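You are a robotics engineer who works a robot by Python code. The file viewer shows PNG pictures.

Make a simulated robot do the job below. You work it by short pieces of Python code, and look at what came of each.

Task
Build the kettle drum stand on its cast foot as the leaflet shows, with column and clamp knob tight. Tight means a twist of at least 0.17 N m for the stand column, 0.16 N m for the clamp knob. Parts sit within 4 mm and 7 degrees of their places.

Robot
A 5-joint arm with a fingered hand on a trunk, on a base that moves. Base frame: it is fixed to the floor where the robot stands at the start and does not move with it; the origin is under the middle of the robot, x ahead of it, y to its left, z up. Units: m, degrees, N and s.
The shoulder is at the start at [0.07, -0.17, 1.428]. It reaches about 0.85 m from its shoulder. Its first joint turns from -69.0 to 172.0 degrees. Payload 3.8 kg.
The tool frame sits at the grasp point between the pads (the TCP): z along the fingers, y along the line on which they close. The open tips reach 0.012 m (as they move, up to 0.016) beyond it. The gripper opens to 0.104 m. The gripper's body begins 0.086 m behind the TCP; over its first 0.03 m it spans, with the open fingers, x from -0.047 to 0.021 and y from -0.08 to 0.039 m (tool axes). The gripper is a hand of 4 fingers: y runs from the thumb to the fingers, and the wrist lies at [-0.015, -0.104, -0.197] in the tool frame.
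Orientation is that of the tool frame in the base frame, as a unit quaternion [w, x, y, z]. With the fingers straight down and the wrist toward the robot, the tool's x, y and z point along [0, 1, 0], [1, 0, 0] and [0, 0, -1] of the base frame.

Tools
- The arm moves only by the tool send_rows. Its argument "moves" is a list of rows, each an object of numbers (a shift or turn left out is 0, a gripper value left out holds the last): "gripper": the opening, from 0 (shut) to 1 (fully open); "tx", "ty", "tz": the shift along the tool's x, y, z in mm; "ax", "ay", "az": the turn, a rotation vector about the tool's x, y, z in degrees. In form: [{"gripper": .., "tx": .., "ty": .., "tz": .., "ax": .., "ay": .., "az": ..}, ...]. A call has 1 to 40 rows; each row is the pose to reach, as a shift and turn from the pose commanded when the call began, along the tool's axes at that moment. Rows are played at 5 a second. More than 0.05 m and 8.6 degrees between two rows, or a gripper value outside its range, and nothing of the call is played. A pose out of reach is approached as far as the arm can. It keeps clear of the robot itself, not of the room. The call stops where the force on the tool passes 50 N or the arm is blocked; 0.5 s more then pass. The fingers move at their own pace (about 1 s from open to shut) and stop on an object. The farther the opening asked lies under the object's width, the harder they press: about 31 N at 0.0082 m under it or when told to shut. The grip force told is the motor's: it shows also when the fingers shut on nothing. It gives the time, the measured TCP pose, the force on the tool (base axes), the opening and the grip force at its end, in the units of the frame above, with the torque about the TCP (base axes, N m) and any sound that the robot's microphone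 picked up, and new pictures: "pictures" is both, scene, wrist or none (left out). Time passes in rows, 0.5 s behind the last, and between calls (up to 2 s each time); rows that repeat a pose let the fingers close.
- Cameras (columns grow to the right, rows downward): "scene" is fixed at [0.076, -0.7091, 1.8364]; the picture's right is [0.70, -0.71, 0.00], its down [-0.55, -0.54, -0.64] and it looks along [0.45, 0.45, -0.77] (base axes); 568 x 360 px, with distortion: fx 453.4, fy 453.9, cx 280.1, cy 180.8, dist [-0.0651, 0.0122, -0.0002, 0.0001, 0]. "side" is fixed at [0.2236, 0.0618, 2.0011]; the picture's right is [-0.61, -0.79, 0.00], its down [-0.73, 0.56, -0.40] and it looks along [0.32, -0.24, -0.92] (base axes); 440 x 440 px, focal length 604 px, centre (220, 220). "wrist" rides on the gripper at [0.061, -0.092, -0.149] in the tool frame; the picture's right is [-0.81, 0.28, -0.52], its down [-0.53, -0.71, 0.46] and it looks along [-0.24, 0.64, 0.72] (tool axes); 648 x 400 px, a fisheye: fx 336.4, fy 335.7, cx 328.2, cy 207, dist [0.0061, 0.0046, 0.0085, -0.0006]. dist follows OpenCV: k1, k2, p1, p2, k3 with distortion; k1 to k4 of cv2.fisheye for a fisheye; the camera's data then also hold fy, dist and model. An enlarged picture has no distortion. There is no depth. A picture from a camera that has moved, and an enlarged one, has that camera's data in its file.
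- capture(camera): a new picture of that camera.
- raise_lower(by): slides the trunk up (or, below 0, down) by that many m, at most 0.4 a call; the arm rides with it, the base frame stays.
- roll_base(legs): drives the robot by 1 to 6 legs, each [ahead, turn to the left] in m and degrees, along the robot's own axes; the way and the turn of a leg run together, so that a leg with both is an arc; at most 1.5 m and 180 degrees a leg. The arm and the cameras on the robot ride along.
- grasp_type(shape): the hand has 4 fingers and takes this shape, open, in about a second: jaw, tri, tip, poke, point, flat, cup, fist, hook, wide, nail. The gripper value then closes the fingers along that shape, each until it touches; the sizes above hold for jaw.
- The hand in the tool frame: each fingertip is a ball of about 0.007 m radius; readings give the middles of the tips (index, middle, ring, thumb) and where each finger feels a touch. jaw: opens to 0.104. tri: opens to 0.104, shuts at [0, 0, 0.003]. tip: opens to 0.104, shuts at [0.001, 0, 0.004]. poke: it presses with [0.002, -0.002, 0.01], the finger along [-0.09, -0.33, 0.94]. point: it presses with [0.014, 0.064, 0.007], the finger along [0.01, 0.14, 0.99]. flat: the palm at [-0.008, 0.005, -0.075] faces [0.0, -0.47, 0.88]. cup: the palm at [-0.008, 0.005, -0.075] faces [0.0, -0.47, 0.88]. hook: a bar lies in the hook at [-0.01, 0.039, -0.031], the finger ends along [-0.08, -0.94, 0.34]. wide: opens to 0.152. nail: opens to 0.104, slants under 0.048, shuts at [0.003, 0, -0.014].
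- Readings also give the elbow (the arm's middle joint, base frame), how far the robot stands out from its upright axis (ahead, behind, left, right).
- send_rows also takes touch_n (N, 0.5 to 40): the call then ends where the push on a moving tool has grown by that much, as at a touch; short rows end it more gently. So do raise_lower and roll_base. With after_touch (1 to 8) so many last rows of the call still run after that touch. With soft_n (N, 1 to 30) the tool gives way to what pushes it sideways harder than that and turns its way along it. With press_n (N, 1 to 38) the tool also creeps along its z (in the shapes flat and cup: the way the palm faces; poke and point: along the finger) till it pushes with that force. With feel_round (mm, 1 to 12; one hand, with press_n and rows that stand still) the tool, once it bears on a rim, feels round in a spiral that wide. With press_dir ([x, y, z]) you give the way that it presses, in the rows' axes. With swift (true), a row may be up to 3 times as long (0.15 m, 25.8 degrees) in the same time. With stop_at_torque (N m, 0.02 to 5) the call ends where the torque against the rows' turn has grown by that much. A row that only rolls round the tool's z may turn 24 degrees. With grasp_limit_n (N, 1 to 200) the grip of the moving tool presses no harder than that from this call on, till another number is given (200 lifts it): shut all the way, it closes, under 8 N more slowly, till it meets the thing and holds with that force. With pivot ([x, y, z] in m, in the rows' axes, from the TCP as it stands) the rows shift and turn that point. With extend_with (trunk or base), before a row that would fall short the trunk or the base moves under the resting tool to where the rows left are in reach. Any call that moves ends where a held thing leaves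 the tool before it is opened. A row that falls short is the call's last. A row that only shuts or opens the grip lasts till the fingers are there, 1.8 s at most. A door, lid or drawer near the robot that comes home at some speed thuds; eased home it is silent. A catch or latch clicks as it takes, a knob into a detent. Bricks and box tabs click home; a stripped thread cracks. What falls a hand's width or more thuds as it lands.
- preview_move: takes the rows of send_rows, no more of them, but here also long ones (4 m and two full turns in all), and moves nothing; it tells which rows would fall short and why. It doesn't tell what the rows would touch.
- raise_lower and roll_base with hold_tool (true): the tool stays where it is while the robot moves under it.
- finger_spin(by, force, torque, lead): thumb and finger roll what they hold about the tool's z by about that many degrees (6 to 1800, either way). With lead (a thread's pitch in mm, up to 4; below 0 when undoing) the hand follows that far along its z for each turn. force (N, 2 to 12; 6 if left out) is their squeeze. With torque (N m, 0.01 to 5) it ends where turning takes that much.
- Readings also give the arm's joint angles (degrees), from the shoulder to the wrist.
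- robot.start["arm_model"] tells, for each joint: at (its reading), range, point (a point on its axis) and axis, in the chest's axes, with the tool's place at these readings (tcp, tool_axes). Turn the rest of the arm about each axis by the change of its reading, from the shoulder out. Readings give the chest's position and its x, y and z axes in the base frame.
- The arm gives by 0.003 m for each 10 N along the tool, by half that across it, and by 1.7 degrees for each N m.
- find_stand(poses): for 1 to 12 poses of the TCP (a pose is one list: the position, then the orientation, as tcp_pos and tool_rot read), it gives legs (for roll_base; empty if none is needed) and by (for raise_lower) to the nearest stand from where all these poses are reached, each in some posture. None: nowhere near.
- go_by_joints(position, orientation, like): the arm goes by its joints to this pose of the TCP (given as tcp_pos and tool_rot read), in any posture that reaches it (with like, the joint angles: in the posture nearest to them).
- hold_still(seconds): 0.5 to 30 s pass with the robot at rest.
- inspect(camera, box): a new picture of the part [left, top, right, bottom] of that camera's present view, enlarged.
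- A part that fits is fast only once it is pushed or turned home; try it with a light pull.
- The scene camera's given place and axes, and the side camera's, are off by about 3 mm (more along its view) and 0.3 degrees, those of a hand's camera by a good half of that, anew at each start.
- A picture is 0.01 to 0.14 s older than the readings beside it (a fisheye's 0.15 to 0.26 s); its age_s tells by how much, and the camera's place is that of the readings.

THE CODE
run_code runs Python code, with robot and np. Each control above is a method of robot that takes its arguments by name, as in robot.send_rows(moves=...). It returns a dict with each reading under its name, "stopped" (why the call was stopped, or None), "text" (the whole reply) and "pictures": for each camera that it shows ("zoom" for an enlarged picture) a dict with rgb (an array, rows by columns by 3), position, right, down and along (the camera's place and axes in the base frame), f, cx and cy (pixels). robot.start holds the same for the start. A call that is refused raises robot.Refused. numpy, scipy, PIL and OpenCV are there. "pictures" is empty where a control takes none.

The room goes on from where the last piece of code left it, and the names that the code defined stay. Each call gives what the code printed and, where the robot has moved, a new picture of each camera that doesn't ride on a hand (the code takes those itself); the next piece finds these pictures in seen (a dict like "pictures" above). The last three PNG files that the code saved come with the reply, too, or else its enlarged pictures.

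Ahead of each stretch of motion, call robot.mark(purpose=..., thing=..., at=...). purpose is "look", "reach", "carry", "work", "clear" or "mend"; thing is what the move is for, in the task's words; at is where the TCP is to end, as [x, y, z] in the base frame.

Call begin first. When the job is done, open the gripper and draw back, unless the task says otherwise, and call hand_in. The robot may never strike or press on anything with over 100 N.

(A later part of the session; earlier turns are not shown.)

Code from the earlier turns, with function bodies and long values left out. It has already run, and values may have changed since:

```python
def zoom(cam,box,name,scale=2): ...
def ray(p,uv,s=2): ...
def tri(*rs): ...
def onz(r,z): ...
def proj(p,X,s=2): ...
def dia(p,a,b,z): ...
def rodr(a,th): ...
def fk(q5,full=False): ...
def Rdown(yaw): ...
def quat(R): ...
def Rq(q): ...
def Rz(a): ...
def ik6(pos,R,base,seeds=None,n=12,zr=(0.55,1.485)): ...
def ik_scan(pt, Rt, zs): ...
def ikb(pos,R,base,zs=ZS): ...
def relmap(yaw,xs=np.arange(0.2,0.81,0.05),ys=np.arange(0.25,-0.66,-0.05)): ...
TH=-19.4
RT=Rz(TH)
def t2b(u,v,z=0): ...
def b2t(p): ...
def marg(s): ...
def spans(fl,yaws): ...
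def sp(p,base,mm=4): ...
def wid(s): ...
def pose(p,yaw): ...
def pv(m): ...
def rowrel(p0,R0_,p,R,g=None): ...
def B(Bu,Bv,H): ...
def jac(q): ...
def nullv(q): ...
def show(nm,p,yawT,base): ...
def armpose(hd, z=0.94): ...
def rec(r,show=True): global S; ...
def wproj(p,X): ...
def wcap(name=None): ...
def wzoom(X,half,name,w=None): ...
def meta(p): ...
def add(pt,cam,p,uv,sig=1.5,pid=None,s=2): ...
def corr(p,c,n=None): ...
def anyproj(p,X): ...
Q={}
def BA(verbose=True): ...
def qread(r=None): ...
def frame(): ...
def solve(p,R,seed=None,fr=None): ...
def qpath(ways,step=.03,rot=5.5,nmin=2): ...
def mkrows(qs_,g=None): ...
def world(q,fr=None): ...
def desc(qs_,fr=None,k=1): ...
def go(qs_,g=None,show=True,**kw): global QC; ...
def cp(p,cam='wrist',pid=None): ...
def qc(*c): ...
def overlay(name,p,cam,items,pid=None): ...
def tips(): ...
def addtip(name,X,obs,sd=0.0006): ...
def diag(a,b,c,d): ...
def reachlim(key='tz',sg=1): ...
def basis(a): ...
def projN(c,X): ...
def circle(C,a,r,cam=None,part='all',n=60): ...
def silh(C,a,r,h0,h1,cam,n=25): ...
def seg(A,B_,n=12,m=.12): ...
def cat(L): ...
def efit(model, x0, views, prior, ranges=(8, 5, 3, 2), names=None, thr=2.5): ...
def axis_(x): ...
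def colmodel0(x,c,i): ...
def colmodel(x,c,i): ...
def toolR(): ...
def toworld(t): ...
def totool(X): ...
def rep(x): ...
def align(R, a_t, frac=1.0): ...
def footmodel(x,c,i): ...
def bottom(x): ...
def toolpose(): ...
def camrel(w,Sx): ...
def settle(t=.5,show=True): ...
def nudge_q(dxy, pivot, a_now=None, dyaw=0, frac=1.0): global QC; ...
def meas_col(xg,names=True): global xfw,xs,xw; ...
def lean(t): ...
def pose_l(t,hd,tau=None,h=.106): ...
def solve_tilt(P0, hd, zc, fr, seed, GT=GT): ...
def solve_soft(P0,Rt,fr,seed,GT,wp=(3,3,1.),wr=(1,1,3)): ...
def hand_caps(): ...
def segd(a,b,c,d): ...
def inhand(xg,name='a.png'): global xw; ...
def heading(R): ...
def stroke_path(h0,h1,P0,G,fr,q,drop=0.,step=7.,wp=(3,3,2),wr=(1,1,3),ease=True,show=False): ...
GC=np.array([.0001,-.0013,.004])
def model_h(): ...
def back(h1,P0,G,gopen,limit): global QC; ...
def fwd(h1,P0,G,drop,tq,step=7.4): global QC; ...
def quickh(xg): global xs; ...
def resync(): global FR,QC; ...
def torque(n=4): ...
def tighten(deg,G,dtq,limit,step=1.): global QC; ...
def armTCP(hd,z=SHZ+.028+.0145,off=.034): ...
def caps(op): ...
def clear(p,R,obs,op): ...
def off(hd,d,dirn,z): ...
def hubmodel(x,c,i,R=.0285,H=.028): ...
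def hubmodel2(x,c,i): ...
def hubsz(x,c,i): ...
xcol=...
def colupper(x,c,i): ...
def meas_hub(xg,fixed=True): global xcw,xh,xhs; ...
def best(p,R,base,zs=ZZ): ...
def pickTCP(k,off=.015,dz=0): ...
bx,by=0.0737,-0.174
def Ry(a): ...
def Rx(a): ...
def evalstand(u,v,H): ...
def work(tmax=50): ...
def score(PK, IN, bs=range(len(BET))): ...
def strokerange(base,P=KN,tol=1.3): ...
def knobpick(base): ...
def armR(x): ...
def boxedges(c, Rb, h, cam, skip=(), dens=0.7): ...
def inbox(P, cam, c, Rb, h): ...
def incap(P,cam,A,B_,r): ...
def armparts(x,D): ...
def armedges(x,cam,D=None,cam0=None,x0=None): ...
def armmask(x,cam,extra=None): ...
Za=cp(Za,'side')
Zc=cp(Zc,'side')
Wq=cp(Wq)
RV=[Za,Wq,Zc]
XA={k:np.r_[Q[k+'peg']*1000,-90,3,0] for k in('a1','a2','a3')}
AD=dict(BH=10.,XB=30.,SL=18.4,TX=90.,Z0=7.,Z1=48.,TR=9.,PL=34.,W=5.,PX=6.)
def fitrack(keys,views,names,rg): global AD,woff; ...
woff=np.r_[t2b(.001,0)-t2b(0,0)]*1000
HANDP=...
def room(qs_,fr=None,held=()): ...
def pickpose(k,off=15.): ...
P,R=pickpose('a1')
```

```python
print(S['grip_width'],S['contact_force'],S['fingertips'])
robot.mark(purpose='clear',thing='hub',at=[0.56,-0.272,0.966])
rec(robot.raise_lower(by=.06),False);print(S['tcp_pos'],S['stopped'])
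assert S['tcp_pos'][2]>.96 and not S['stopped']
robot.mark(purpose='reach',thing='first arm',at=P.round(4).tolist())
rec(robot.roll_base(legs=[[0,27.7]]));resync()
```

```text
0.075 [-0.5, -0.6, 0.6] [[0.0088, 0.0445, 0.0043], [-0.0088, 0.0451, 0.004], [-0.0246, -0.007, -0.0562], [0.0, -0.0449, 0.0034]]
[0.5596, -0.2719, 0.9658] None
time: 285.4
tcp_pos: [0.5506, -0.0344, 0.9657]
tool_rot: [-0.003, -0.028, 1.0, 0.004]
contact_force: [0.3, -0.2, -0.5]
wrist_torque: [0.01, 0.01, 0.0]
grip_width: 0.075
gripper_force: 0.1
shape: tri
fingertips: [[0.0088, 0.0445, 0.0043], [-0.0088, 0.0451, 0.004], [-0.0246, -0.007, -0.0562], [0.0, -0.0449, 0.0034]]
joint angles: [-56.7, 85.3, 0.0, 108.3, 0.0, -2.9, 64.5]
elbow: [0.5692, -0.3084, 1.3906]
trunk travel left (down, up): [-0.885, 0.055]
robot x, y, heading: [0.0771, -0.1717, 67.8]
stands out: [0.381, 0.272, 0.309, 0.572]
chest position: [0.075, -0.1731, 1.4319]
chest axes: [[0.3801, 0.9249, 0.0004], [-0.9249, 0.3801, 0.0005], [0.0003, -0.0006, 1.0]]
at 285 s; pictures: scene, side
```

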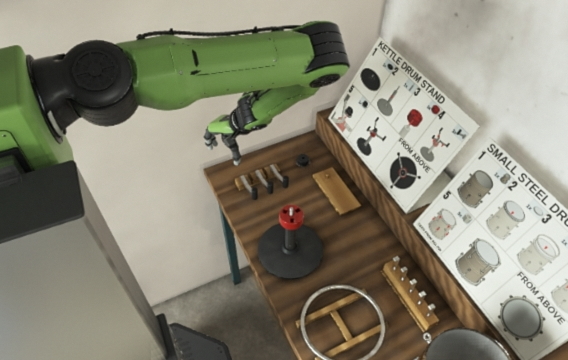

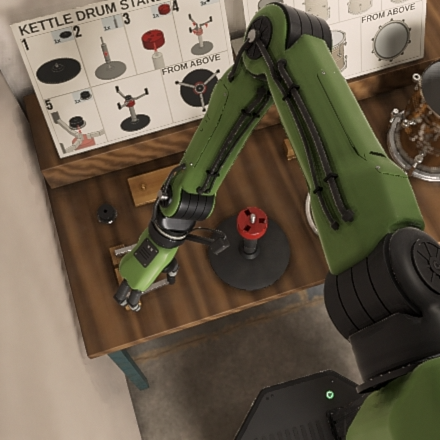

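```python
Zs=cp(zoom('side',[228,198,278,248],'a.png'),'side');Ze=cp(zoom('scene',[255,195,325,240],'b.png'),'scene')
xhs=efit(hubmodel2,np.r_[xcol[:2],916.7,0,0,10.],[Zs,Ze],np.array([2,2,2,1,1,3]),ranges=(8,5,3,2),names=['a.png','b.png'])
print(xhs[:3]-xcol[:3])
q_,dz=solve(P,R,seed=[-5.5,37,72,-63,93]);print(q_,dz)
path=qpath([q_]);desc(path,k=2);room(path)
```

```text
fit [ 557.13 -271.78  916.87    0.27   -0.04    9.87] sd [0.02 0.02 0.04 0.09 0.09 0.06] inliers 284 of 305
[ 0.8377 -0.1458 25.9323]
[ -5.9506  37.3017  72.6757 -63.4037  93.0922] -0.06979149183972726
[-56  84 108  -4  65] tbl [ 0.0386 -0.158   0.9654] tilt 1.0 hd 111
[-53  82 106  -7  66] tbl [ 0.0602 -0.1471  0.9649] tilt 3.1 hd 105
[-50  79 104 -10  68] tbl [ 0.0874 -0.1356  0.9645] tilt 5.6 hd 98
[-47  76 101 -15  70] tbl [ 0.118  -0.1255  0.964 ] tilt 8.0 hd 90
[-43  72  99 -19  72] tbl [ 0.1496 -0.1186  0.9624] tilt 10.2 hd 81
[-39  68  96 -24  75] tbl [ 0.1795 -0.1155  0.9587] tilt 11.7 hd 70
[-34  64  92 -30  77] tbl [ 0.2052 -0.1163  0.9517] tilt 12.5 hd 60
[-29  59  89 -35  80] tbl [ 0.2243 -0.1197  0.9409] tilt 12.4 hd 49
[-25  55  86 -41  83] tbl [ 0.2352 -0.1242  0.9264] tilt 11.5 hd 38
[-20  51  83 -47  85] tbl [ 0.2375 -0.1282  0.9092] tilt 9.9 hd 27
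[-16  47  80 -52  88] tbl [ 0.2317 -0.1304  0.8908] tilt 7.9 hd 18
[-12  43  77 -56  90] tbl [ 0.22   -0.1302  0.8734] tilt 5.8 hd 11
[ -8  40  74 -60  92] tbl [ 0.2053 -0.1281  0.8587] tilt 4.1 hd 5
[ -6  37  73 -63  93] tbl [ 0.1915 -0.1252  0.848 ] tilt 3.3 hd 0
max v -0.045  max u 0.284  min z 0.836
at 285 s; pictures: a.png, b.png
```

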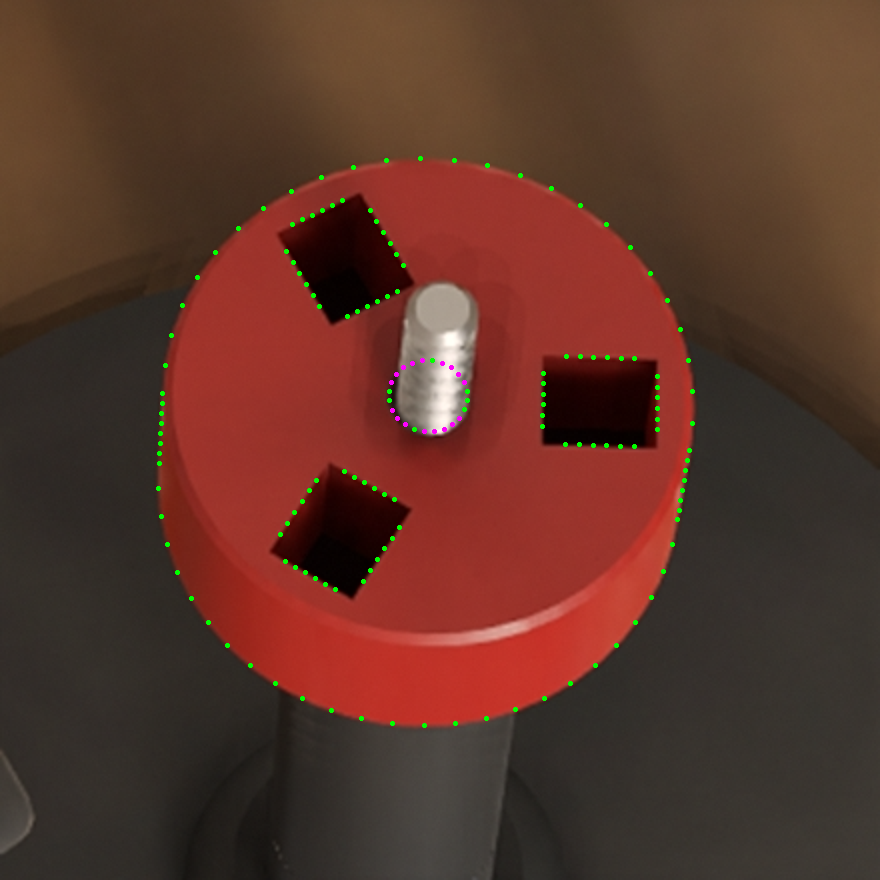

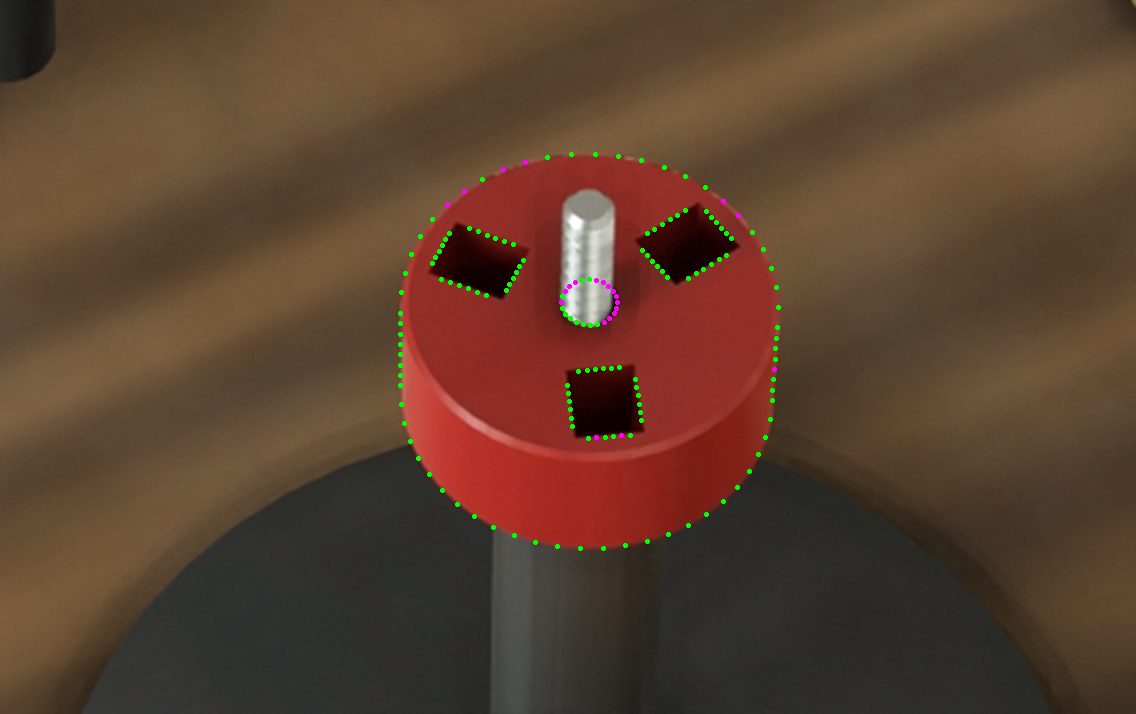

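```python
def handmask(extra_r=.002):
    p_,R_=toolpose();ft=np.array(S['fingertips']);op=S['grip_width']
    C=caps(op)+[([0.0,-.03,-.06],[0.0,-.02,-.11],.026),([0,0,-.1],[-.015,-.08,-.18],.035)]
    def f(X,cam):
        ok=np.ones(len(X),bool)
        for a,b,r in C: ok&=~incap(X,cam,p_+R_@np.array(a),p_+R_@np.array(b),r+extra_r)
        return ok
    return f
def fitarm(x0,views,names,extra=None,prior=(2,2,2,2,2,2),rg=(8,5,3,2),thr=1.2):
    x0=np.array(x0,float);MK=[armmask(x0,v,extra) for v in views]
    def mdl(x,c,i):
        X,T=armedges(x,c,x0=x0);return X[MK[i]],T[MK[i]]
    return efit(mdl,x0,views,np.array(prior,float),ranges=rg,names=names,thr=thr)
robot.mark(purpose='reach',thing='first arm',at=P.round(4).tolist())
go(path,g=.28,show=False);settle(.5);resync()
Wq=cp(wzoom(XA['a1'][:3]/1000+armR(XA['a1'])@[.03,0,0],110,'a.png'));wcap('w.png')
```

```text
!! joints differ [-0.1494  0.0983  0.7243 -0.3963  0.0078] None
time: 291.6
tcp_pos: [0.715, -0.0505, 0.8491]
tool_rot: [-0.018, 0.815, 0.579, 0.025]
contact_force: [0.6, -0.1, -0.5]
mean force: [0.18, -0.16, -0.14]
wrist_torque: [0.02, -0.01, 0.0]
grip_width: 0.029
gripper_force: 0.0
shape: tri
fingertips: [[0.0091, 0.0225, 0.004], [-0.0094, 0.0217, 0.0047], [-0.0252, -0.0066, -0.0556], [0.0, -0.0222, 0.0034]]
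joint angles: [-6.1, 37.4, 0.0, 73.4, 0.0, -63.8, 93.2]
elbow: [0.4495, -0.2517, 1.1578]
trunk travel left (down, up): [-0.885, 0.055]
robot x, y, heading: [0.0771, -0.1717, 67.7]
stands out: [0.419, 0.272, 0.309, 0.606]
chest position: [0.0738, -0.1731, 1.4295]
chest axes: [[0.3807, 0.9247, 0.0], [-0.9247, 0.3807, 0.0003], [0.0002, -0.0001, 1.0]]
at 292 s; pictures: scene, side, a.png, w.png
```

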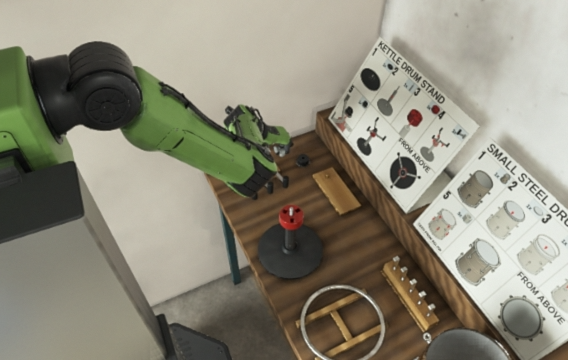

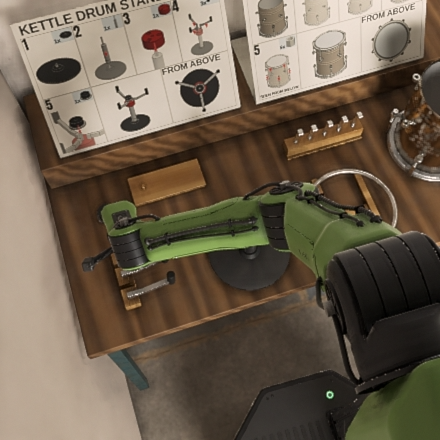

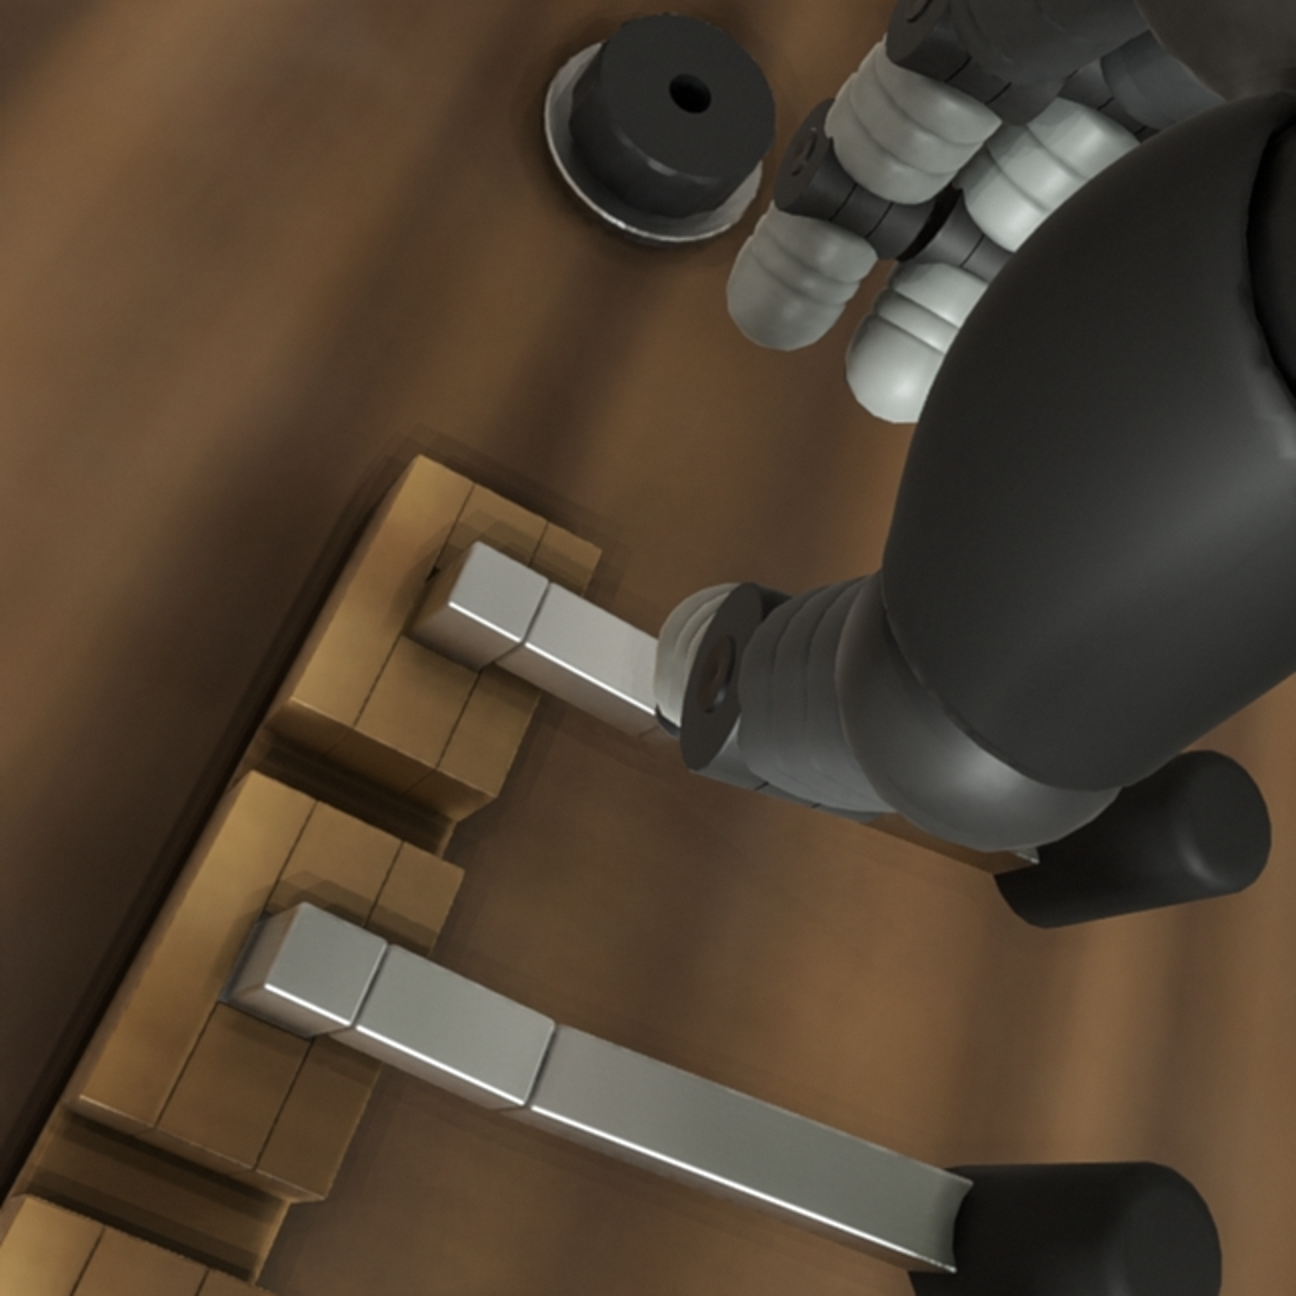

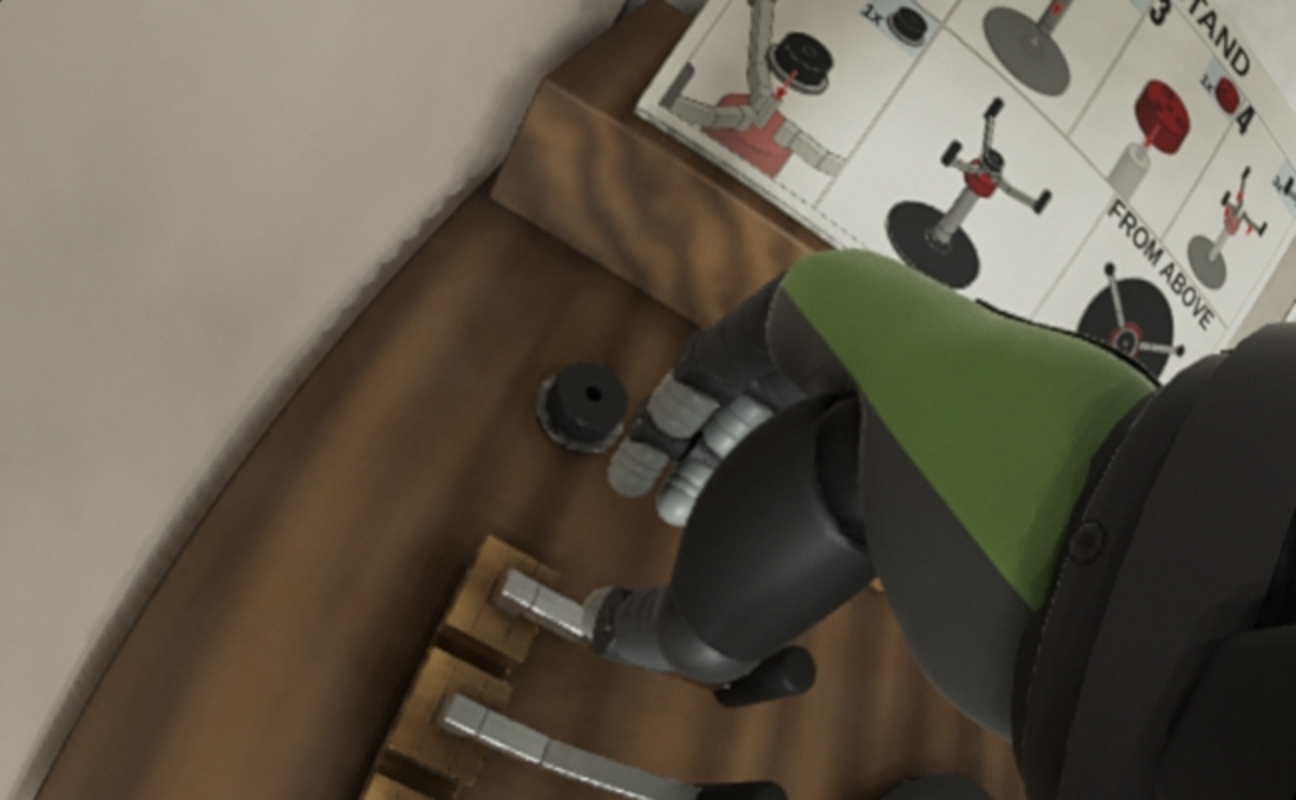

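```python
hm=handmask();ex=lambda X,c:hm(X,c)&(X[:,2]>.7655)
x2=fitarm(XA['a2'],[Wq],['b.png'],ex,prior=(2,2,2,.5,.5,.5),rg=(10,6,4,3,2))
x1=fitarm(XA['a1']+np.r_[x2[:3]-XA['a2'][:3],0,0,0],[Wq],['a.png'],ex,prior=(1,1,1,.5,.5,.5),rg=(6,4,3,2))
print(x2-XA['a2'],x1-XA['a1'])
p_,R_=toolpose();print(p_,S['tcp_pos'],heading(R_),R_[:,2],R[:,2])
```

```text
fit [673.61 -23.47 779.29 -89.92   2.85  -0.19] sd [0.04 0.07 0.28 0.05 0.25 0.08] inliers 189 of 194
fit [721.22 -39.83 779.39 -89.71   4.07  -0.46] sd [0.21 0.19 0.63 0.21 0.37 0.27] inliers 76 of 80
[ 2.0954 -1.6808 -1.0921 -0.1445 -0.4669 -0.4561] [ 2.5351 -1.6    -0.9148  0.0852  0.7733 -0.4577]
[ 0.7157 -0.0515  0.8497] [0.715, -0.0505, 0.8491] 0.295827897029767 [ 0.0207  0.0566 -0.9982] [ 0.0189  0.0544 -0.9983]
at 292 s; pictures: b.png, a.png
```

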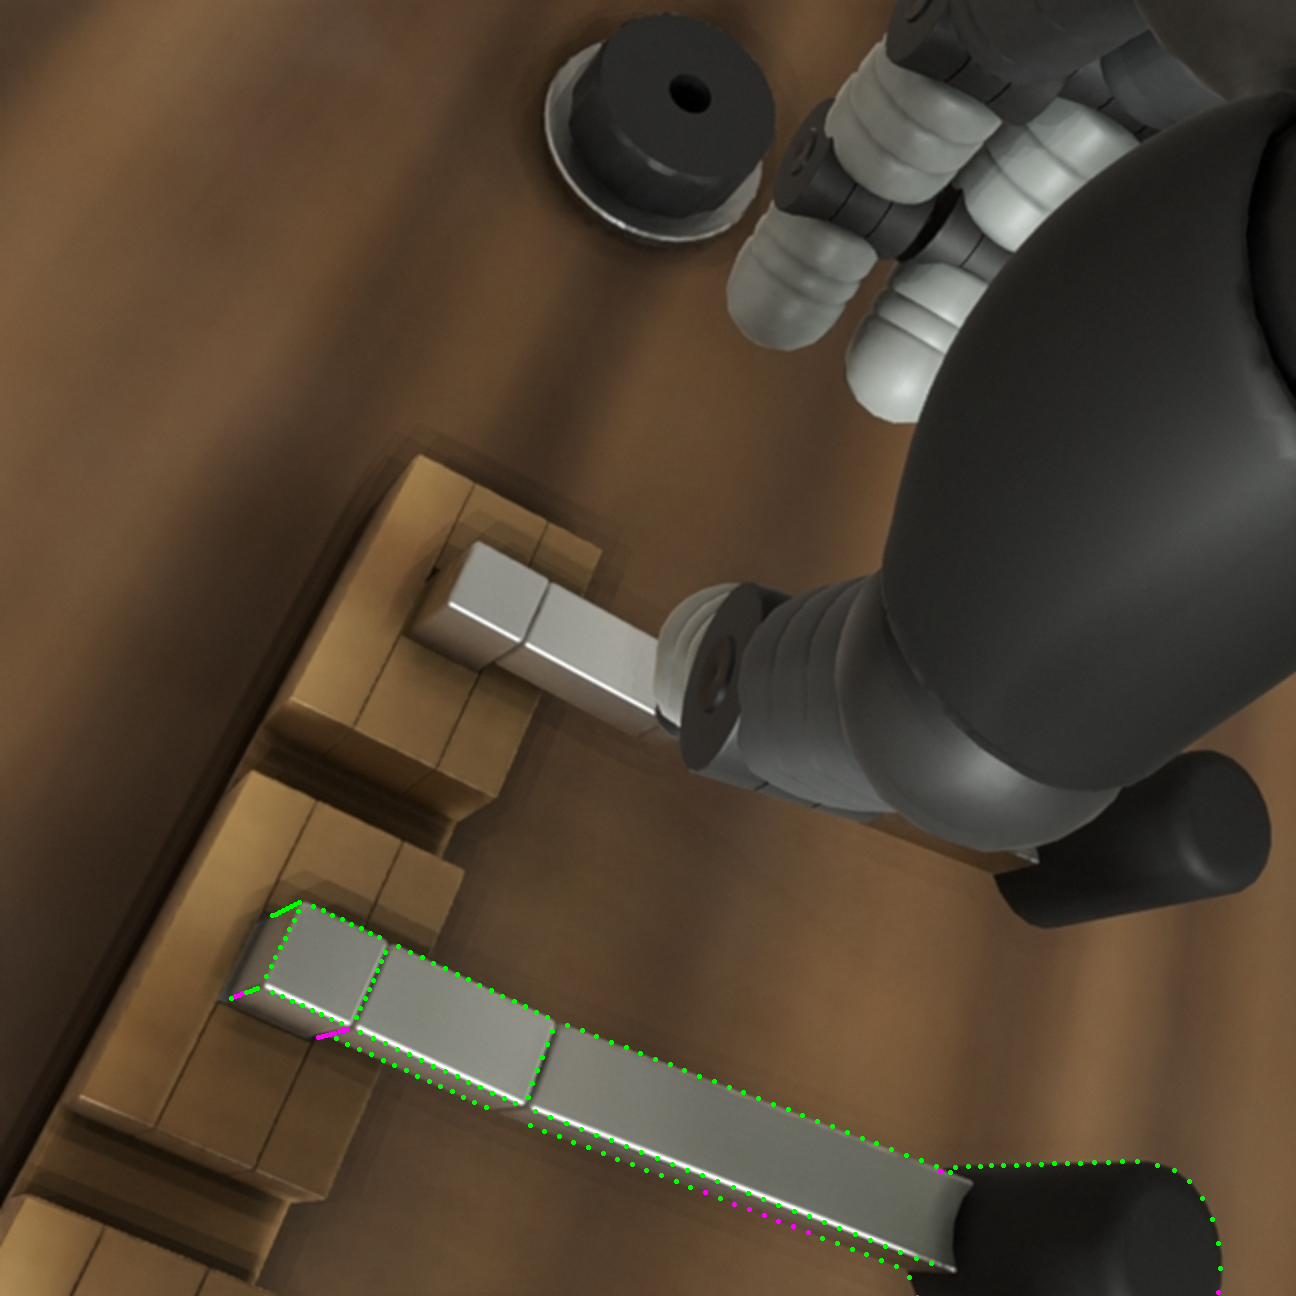

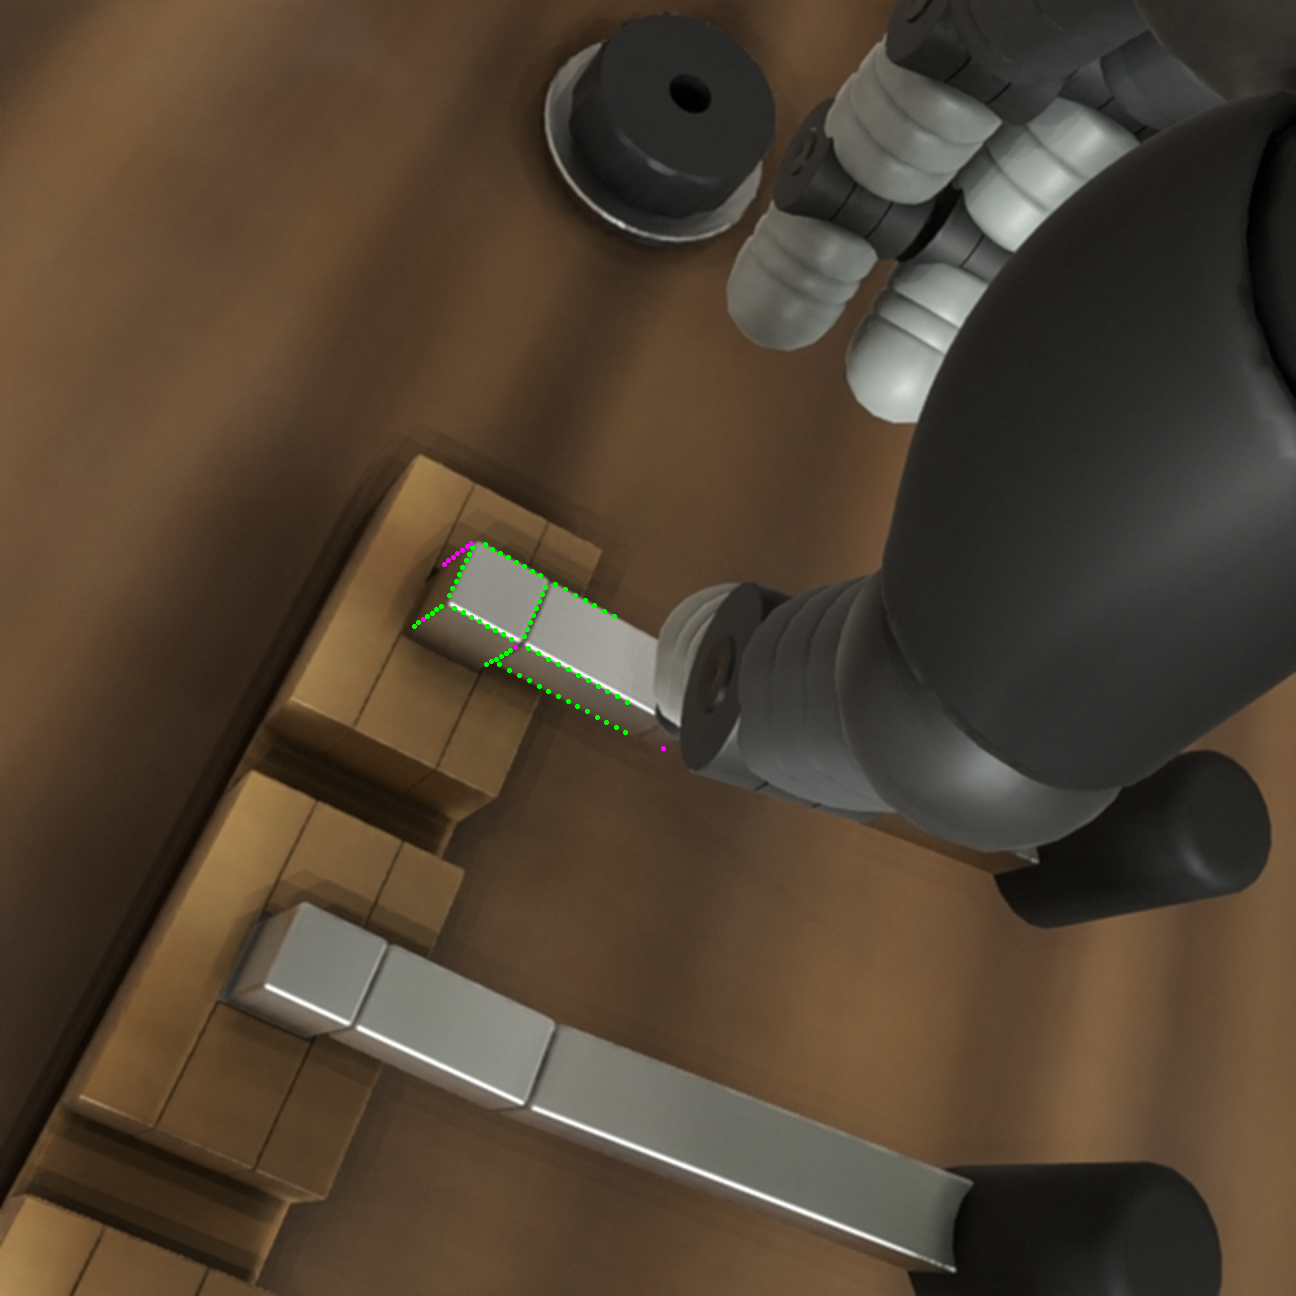

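```python
def pickpose(x,off=15.):
    Ra=armR(x);R=Ra@np.array([[-1,0,0],[0,1,0],[0,0,-1.]])
    return x[:3]/1000+Ra@np.array([off,0,-5])/1000-R@np.array([0,0,.0038]),R
P1,_=pickpose(np.r_[x1[:3],XA['a1'][3:]]);print('want - tool (table axes, mm)',RT.T@(P1-p_)*1000)
rec(robot.raise_lower(by=-.0708),False);settle(.5);resync()
Wq=cp(wzoom(XA['a1'][:3]/1000+armR(XA['a1'])@[.03,0,0],130,'a.png'))
hm=handmask(.001);ex=lambda X,c:hm(X,c)&(X[:,2]>.7655)
x1b=fitarm(np.r_[x1[:3],XA['a1'][3:]],[Wq],['a.png'],ex,prior=(1.5,1.5,1,.5,.5,.5),rg=(10,6,4,3,2))
x2b=fitarm(x2,[Wq],None,ex,prior=(2,2,2,.5,.5,.5),rg=(10,6,4,3,2))
p_,R_=toolpose();P1,_=pickpose(x1b);print('want - tool (table axes, mm)',RT.T@(P1-p_)*1000)
```

```text
want - tool (table axes, mm) [  1.4012  -2.0388 -72.4029]
time: 293.5
tcp_pos: [0.7131, -0.0519, 0.7772]
tool_rot: [-0.018, 0.815, 0.579, 0.024]
contact_force: [-0.5, 0.4, 0.1]
mean force: [-0.26, 0.18, 0.25]
wrist_torque: [0.02, 0.01, 0.0]
grip_width: 0.029
gripper_force: 0.1
shape: tri
fingertips: [[0.0091, 0.0225, 0.004], [-0.0094, 0.0217, 0.0047], [-0.0252, -0.0066, -0.0556], [0.0, -0.0222, 0.0034]]
joint angles: [-5.9, 37.2, 0.0, 72.8, 0.0, -63.3, 93.0]
elbow: [0.4467, -0.2487, 1.0879]
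trunk travel left (down, up): [-0.814, 0.126]
robot x, y, heading: [0.0771, -0.1717, 67.7]
stands out: [0.418, 0.272, 0.309, 0.606]
chest position: [0.0733, -0.1727, 1.3627]
chest axes: [[0.3807, 0.9247, 0.0], [-0.9247, 0.3807, 0.0002], [0.0002, -0.0001, 1.0]]
fit [720.84 -39.58 778.51 -90.03   3.46   0.43] sd [0.34 0.27 0.7  0.35 0.36 0.41] inliers 37 of 46
fit [673.53 -23.59 777.15 -89.98   2.4   -0.27] sd [0.05 0.08 0.27 0.05 0.2  0.08] inliers 169 of 178
want - tool (table axes, mm) [ 1.0146 -1.4624 -1.1535]
at 294 s; pictures: scene, side, a.png
```

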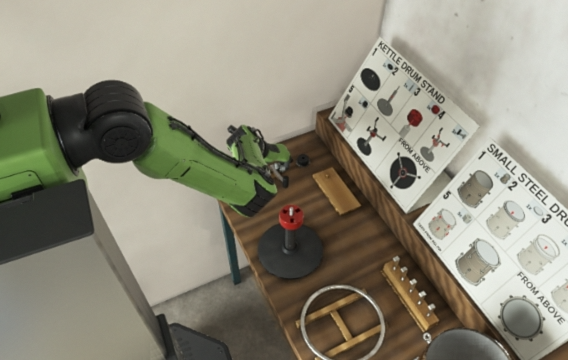

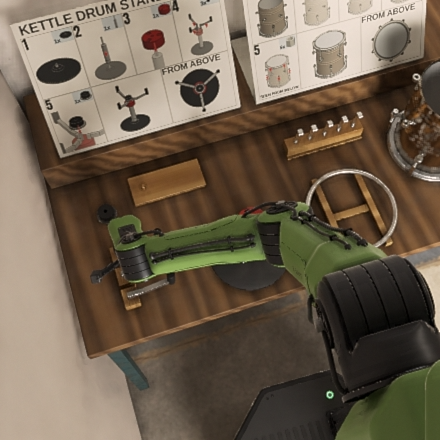

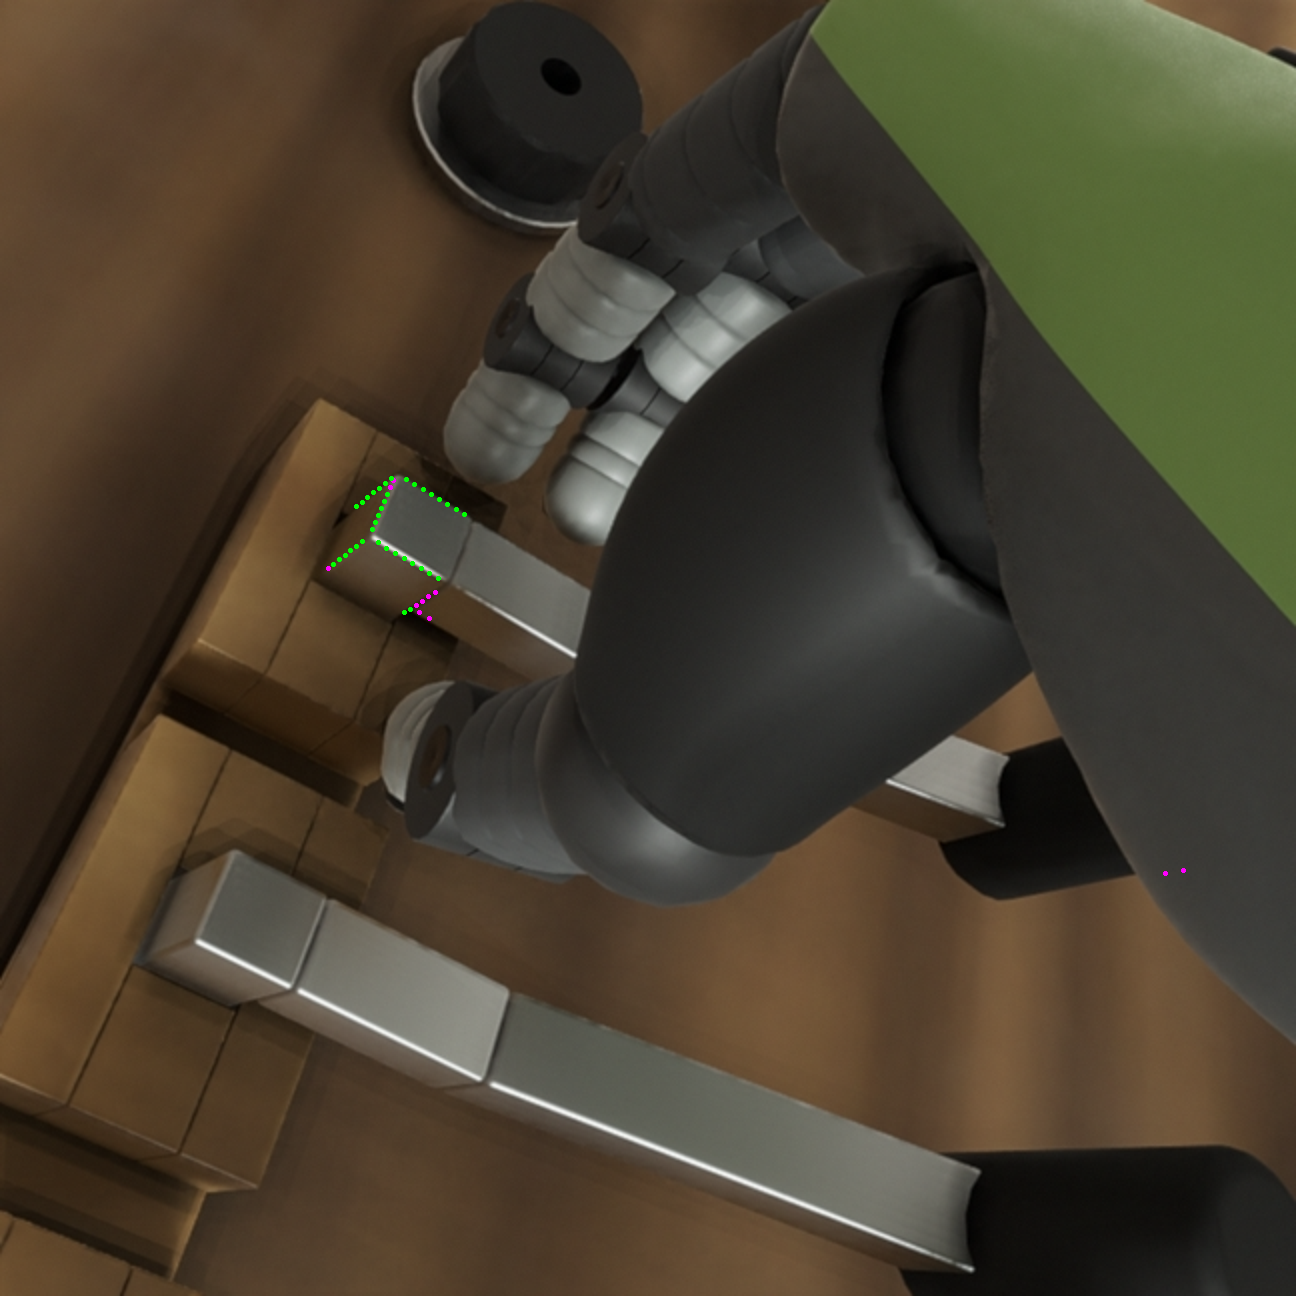

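```python
rec(robot.send_rows(moves=[{'gripper':0.}],grasp_limit_n=20),False);settle(.5)
Wq=cp(wzoom(XA['a1'][:3]/1000+armR(XA['a1'])@[.03,0,0],130,'a.png'))
```

```text
time: 295.8
tcp_pos: [0.7144, -0.0508, 0.7784]
tool_rot: [-0.018, 0.814, 0.58, 0.025]
contact_force: [0.4, 2.0, -0.5]
mean force: [1.24, 1.64, 0.09]
wrist_torque: [-0.01, -0.02, 0.03]
grip_width: 0.0052
gripper_force: 20.2
shape: tri
fingertips: [[0.007, 0.0087, 0.0046], [-0.01, 0.0091, 0.0034], [-0.0254, -0.0054, -0.063], [0.0003, -0.0095, 0.0024]]
touch: [[0.0066, 0.0049, 0.0038], [-0.01, 0.0039, 0.0041], -, [-0.0003, -0.0055, 0.0021]]
joint angles: [-5.9, 37.3, 0.0, 72.7, 0.0, -63.2, 93.0]
elbow: [0.4487, -0.2496, 1.0911]
trunk travel left (down, up): [-0.814, 0.126]
robot x, y, heading: [0.0771, -0.1716, 67.7]
stands out: [0.419, 0.272, 0.309, 0.597]
chest position: [0.0747, -0.1737, 1.3619]
chest axes: [[0.3805, 0.9248, -0.0004], [-0.9248, 0.3805, 0.0004], [0.0005, 0.0002, 1.0]]
at 296 s; pictures: scene, side, a.png
```

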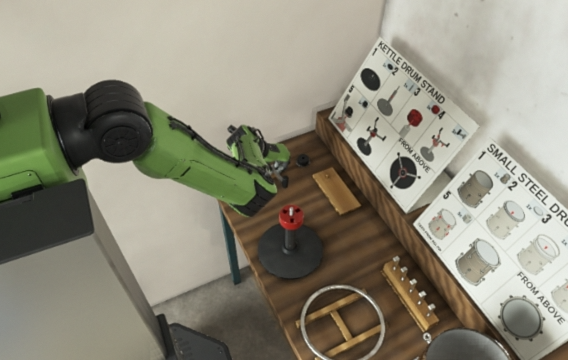

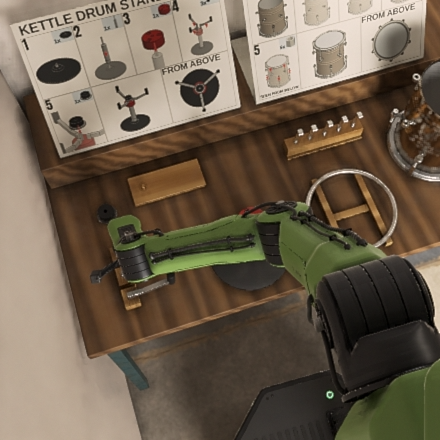

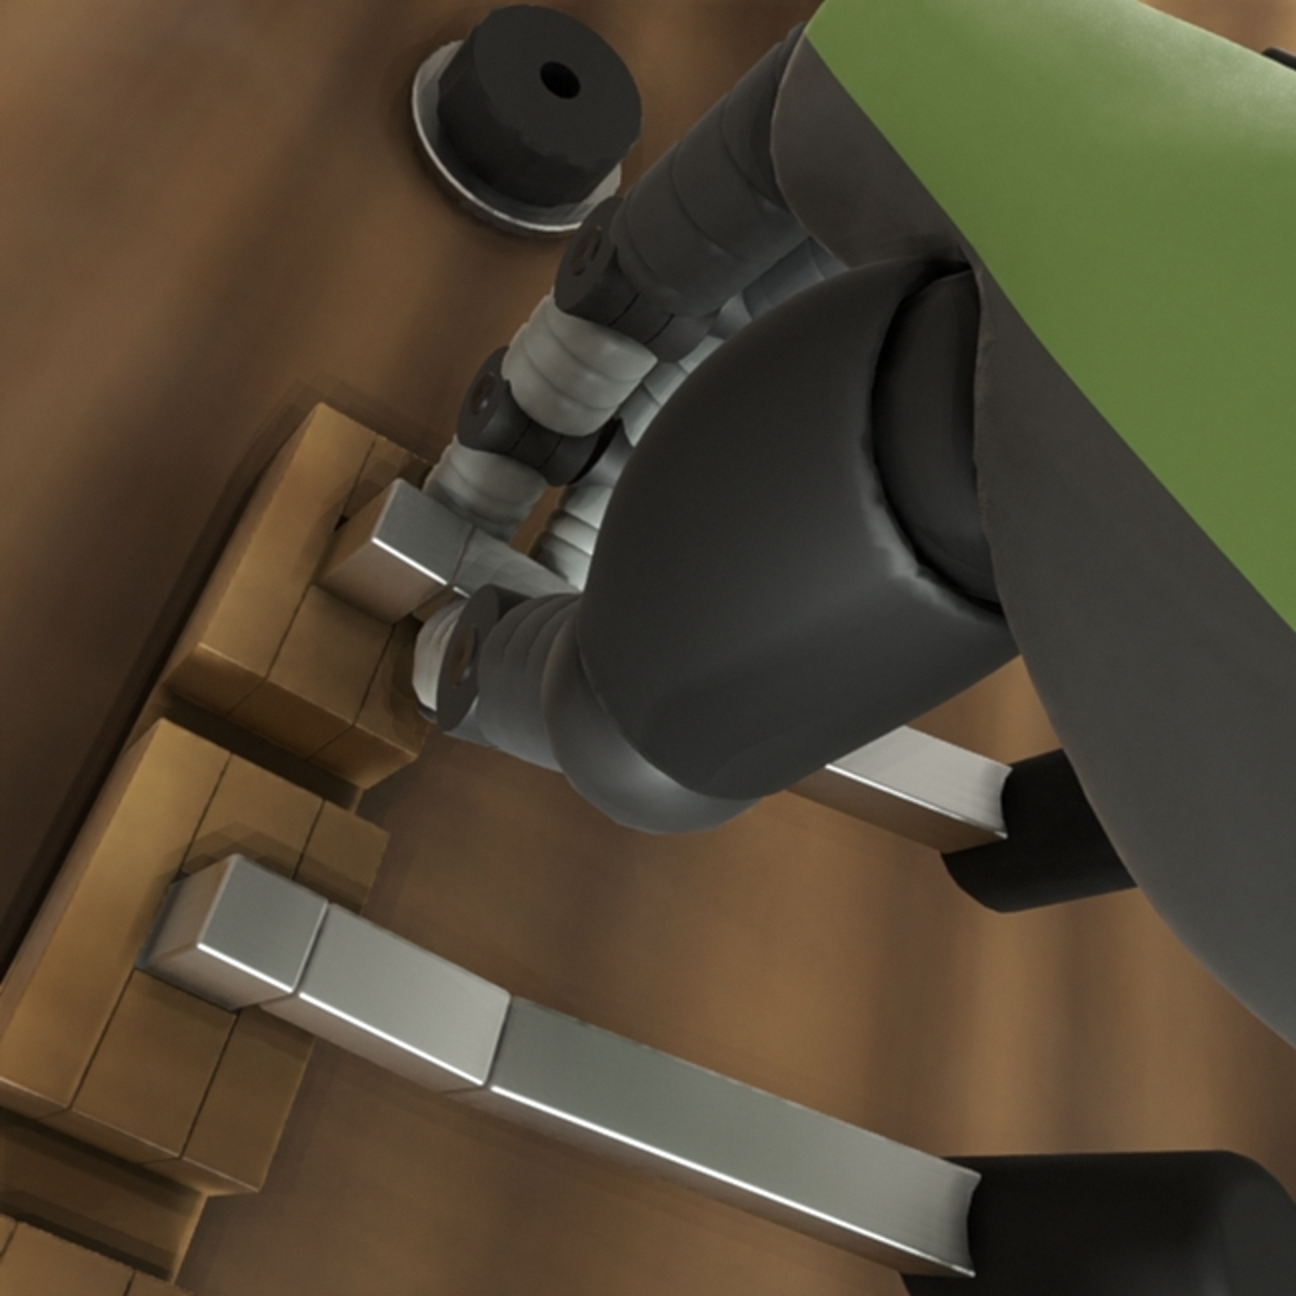

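```python
robot.mark(purpose='carry',thing='first arm',at=armTCP(-20).round(4).tolist())
rec(robot.raise_lower(by=.075),False);settle(.5);resync()
p_,R_=toolpose()
WB=[205,150,455,400]
Wq=cp(wzoom(p_+R_@[-.01,0,0],130,'a.png'));Zs=cp(zoom('scene',[240,125,320,195],'b.png'),'scene')
```

```text
time: 297.7
tcp_pos: [0.7151, -0.051, 0.853]
tool_rot: [-0.016, 0.814, 0.58, 0.026]
contact_force: [-0.2, 0.3, -0.7]
mean force: [-0.28, -0.44, -0.38]
wrist_torque: [0.03, -0.03, 0.02]
grip_width: 0.0052
gripper_force: 20.2
shape: tri
fingertips: [[0.007, 0.0087, 0.0046], [-0.01, 0.0091, 0.0034], [-0.0251, -0.0046, -0.0663], [-0.0005, -0.0092, 0.0021]]
touch: [[0.0074, 0.0048, 0.0047], [-0.0106, 0.0047, 0.0044], -, [-0.0009, -0.0048, 0.0023]]
joint angles: [-6.1, 37.4, 0.0, 73.3, 0.0, -63.7, 93.2]
elbow: [0.4503, -0.2521, 1.1626]
trunk travel left (down, up): [-0.889, 0.051]
robot x, y, heading: [0.0771, -0.1717, 67.7]
stands out: [0.418, 0.272, 0.309, 0.597]
chest position: [0.0736, -0.1729, 1.4341]
chest axes: [[0.3807, 0.9247, -0.0001], [-0.9247, 0.3807, 0.0004], [0.0004, -0.0001, 1.0]]
at 298 s; pictures: scene, side, a.png, b.png
```

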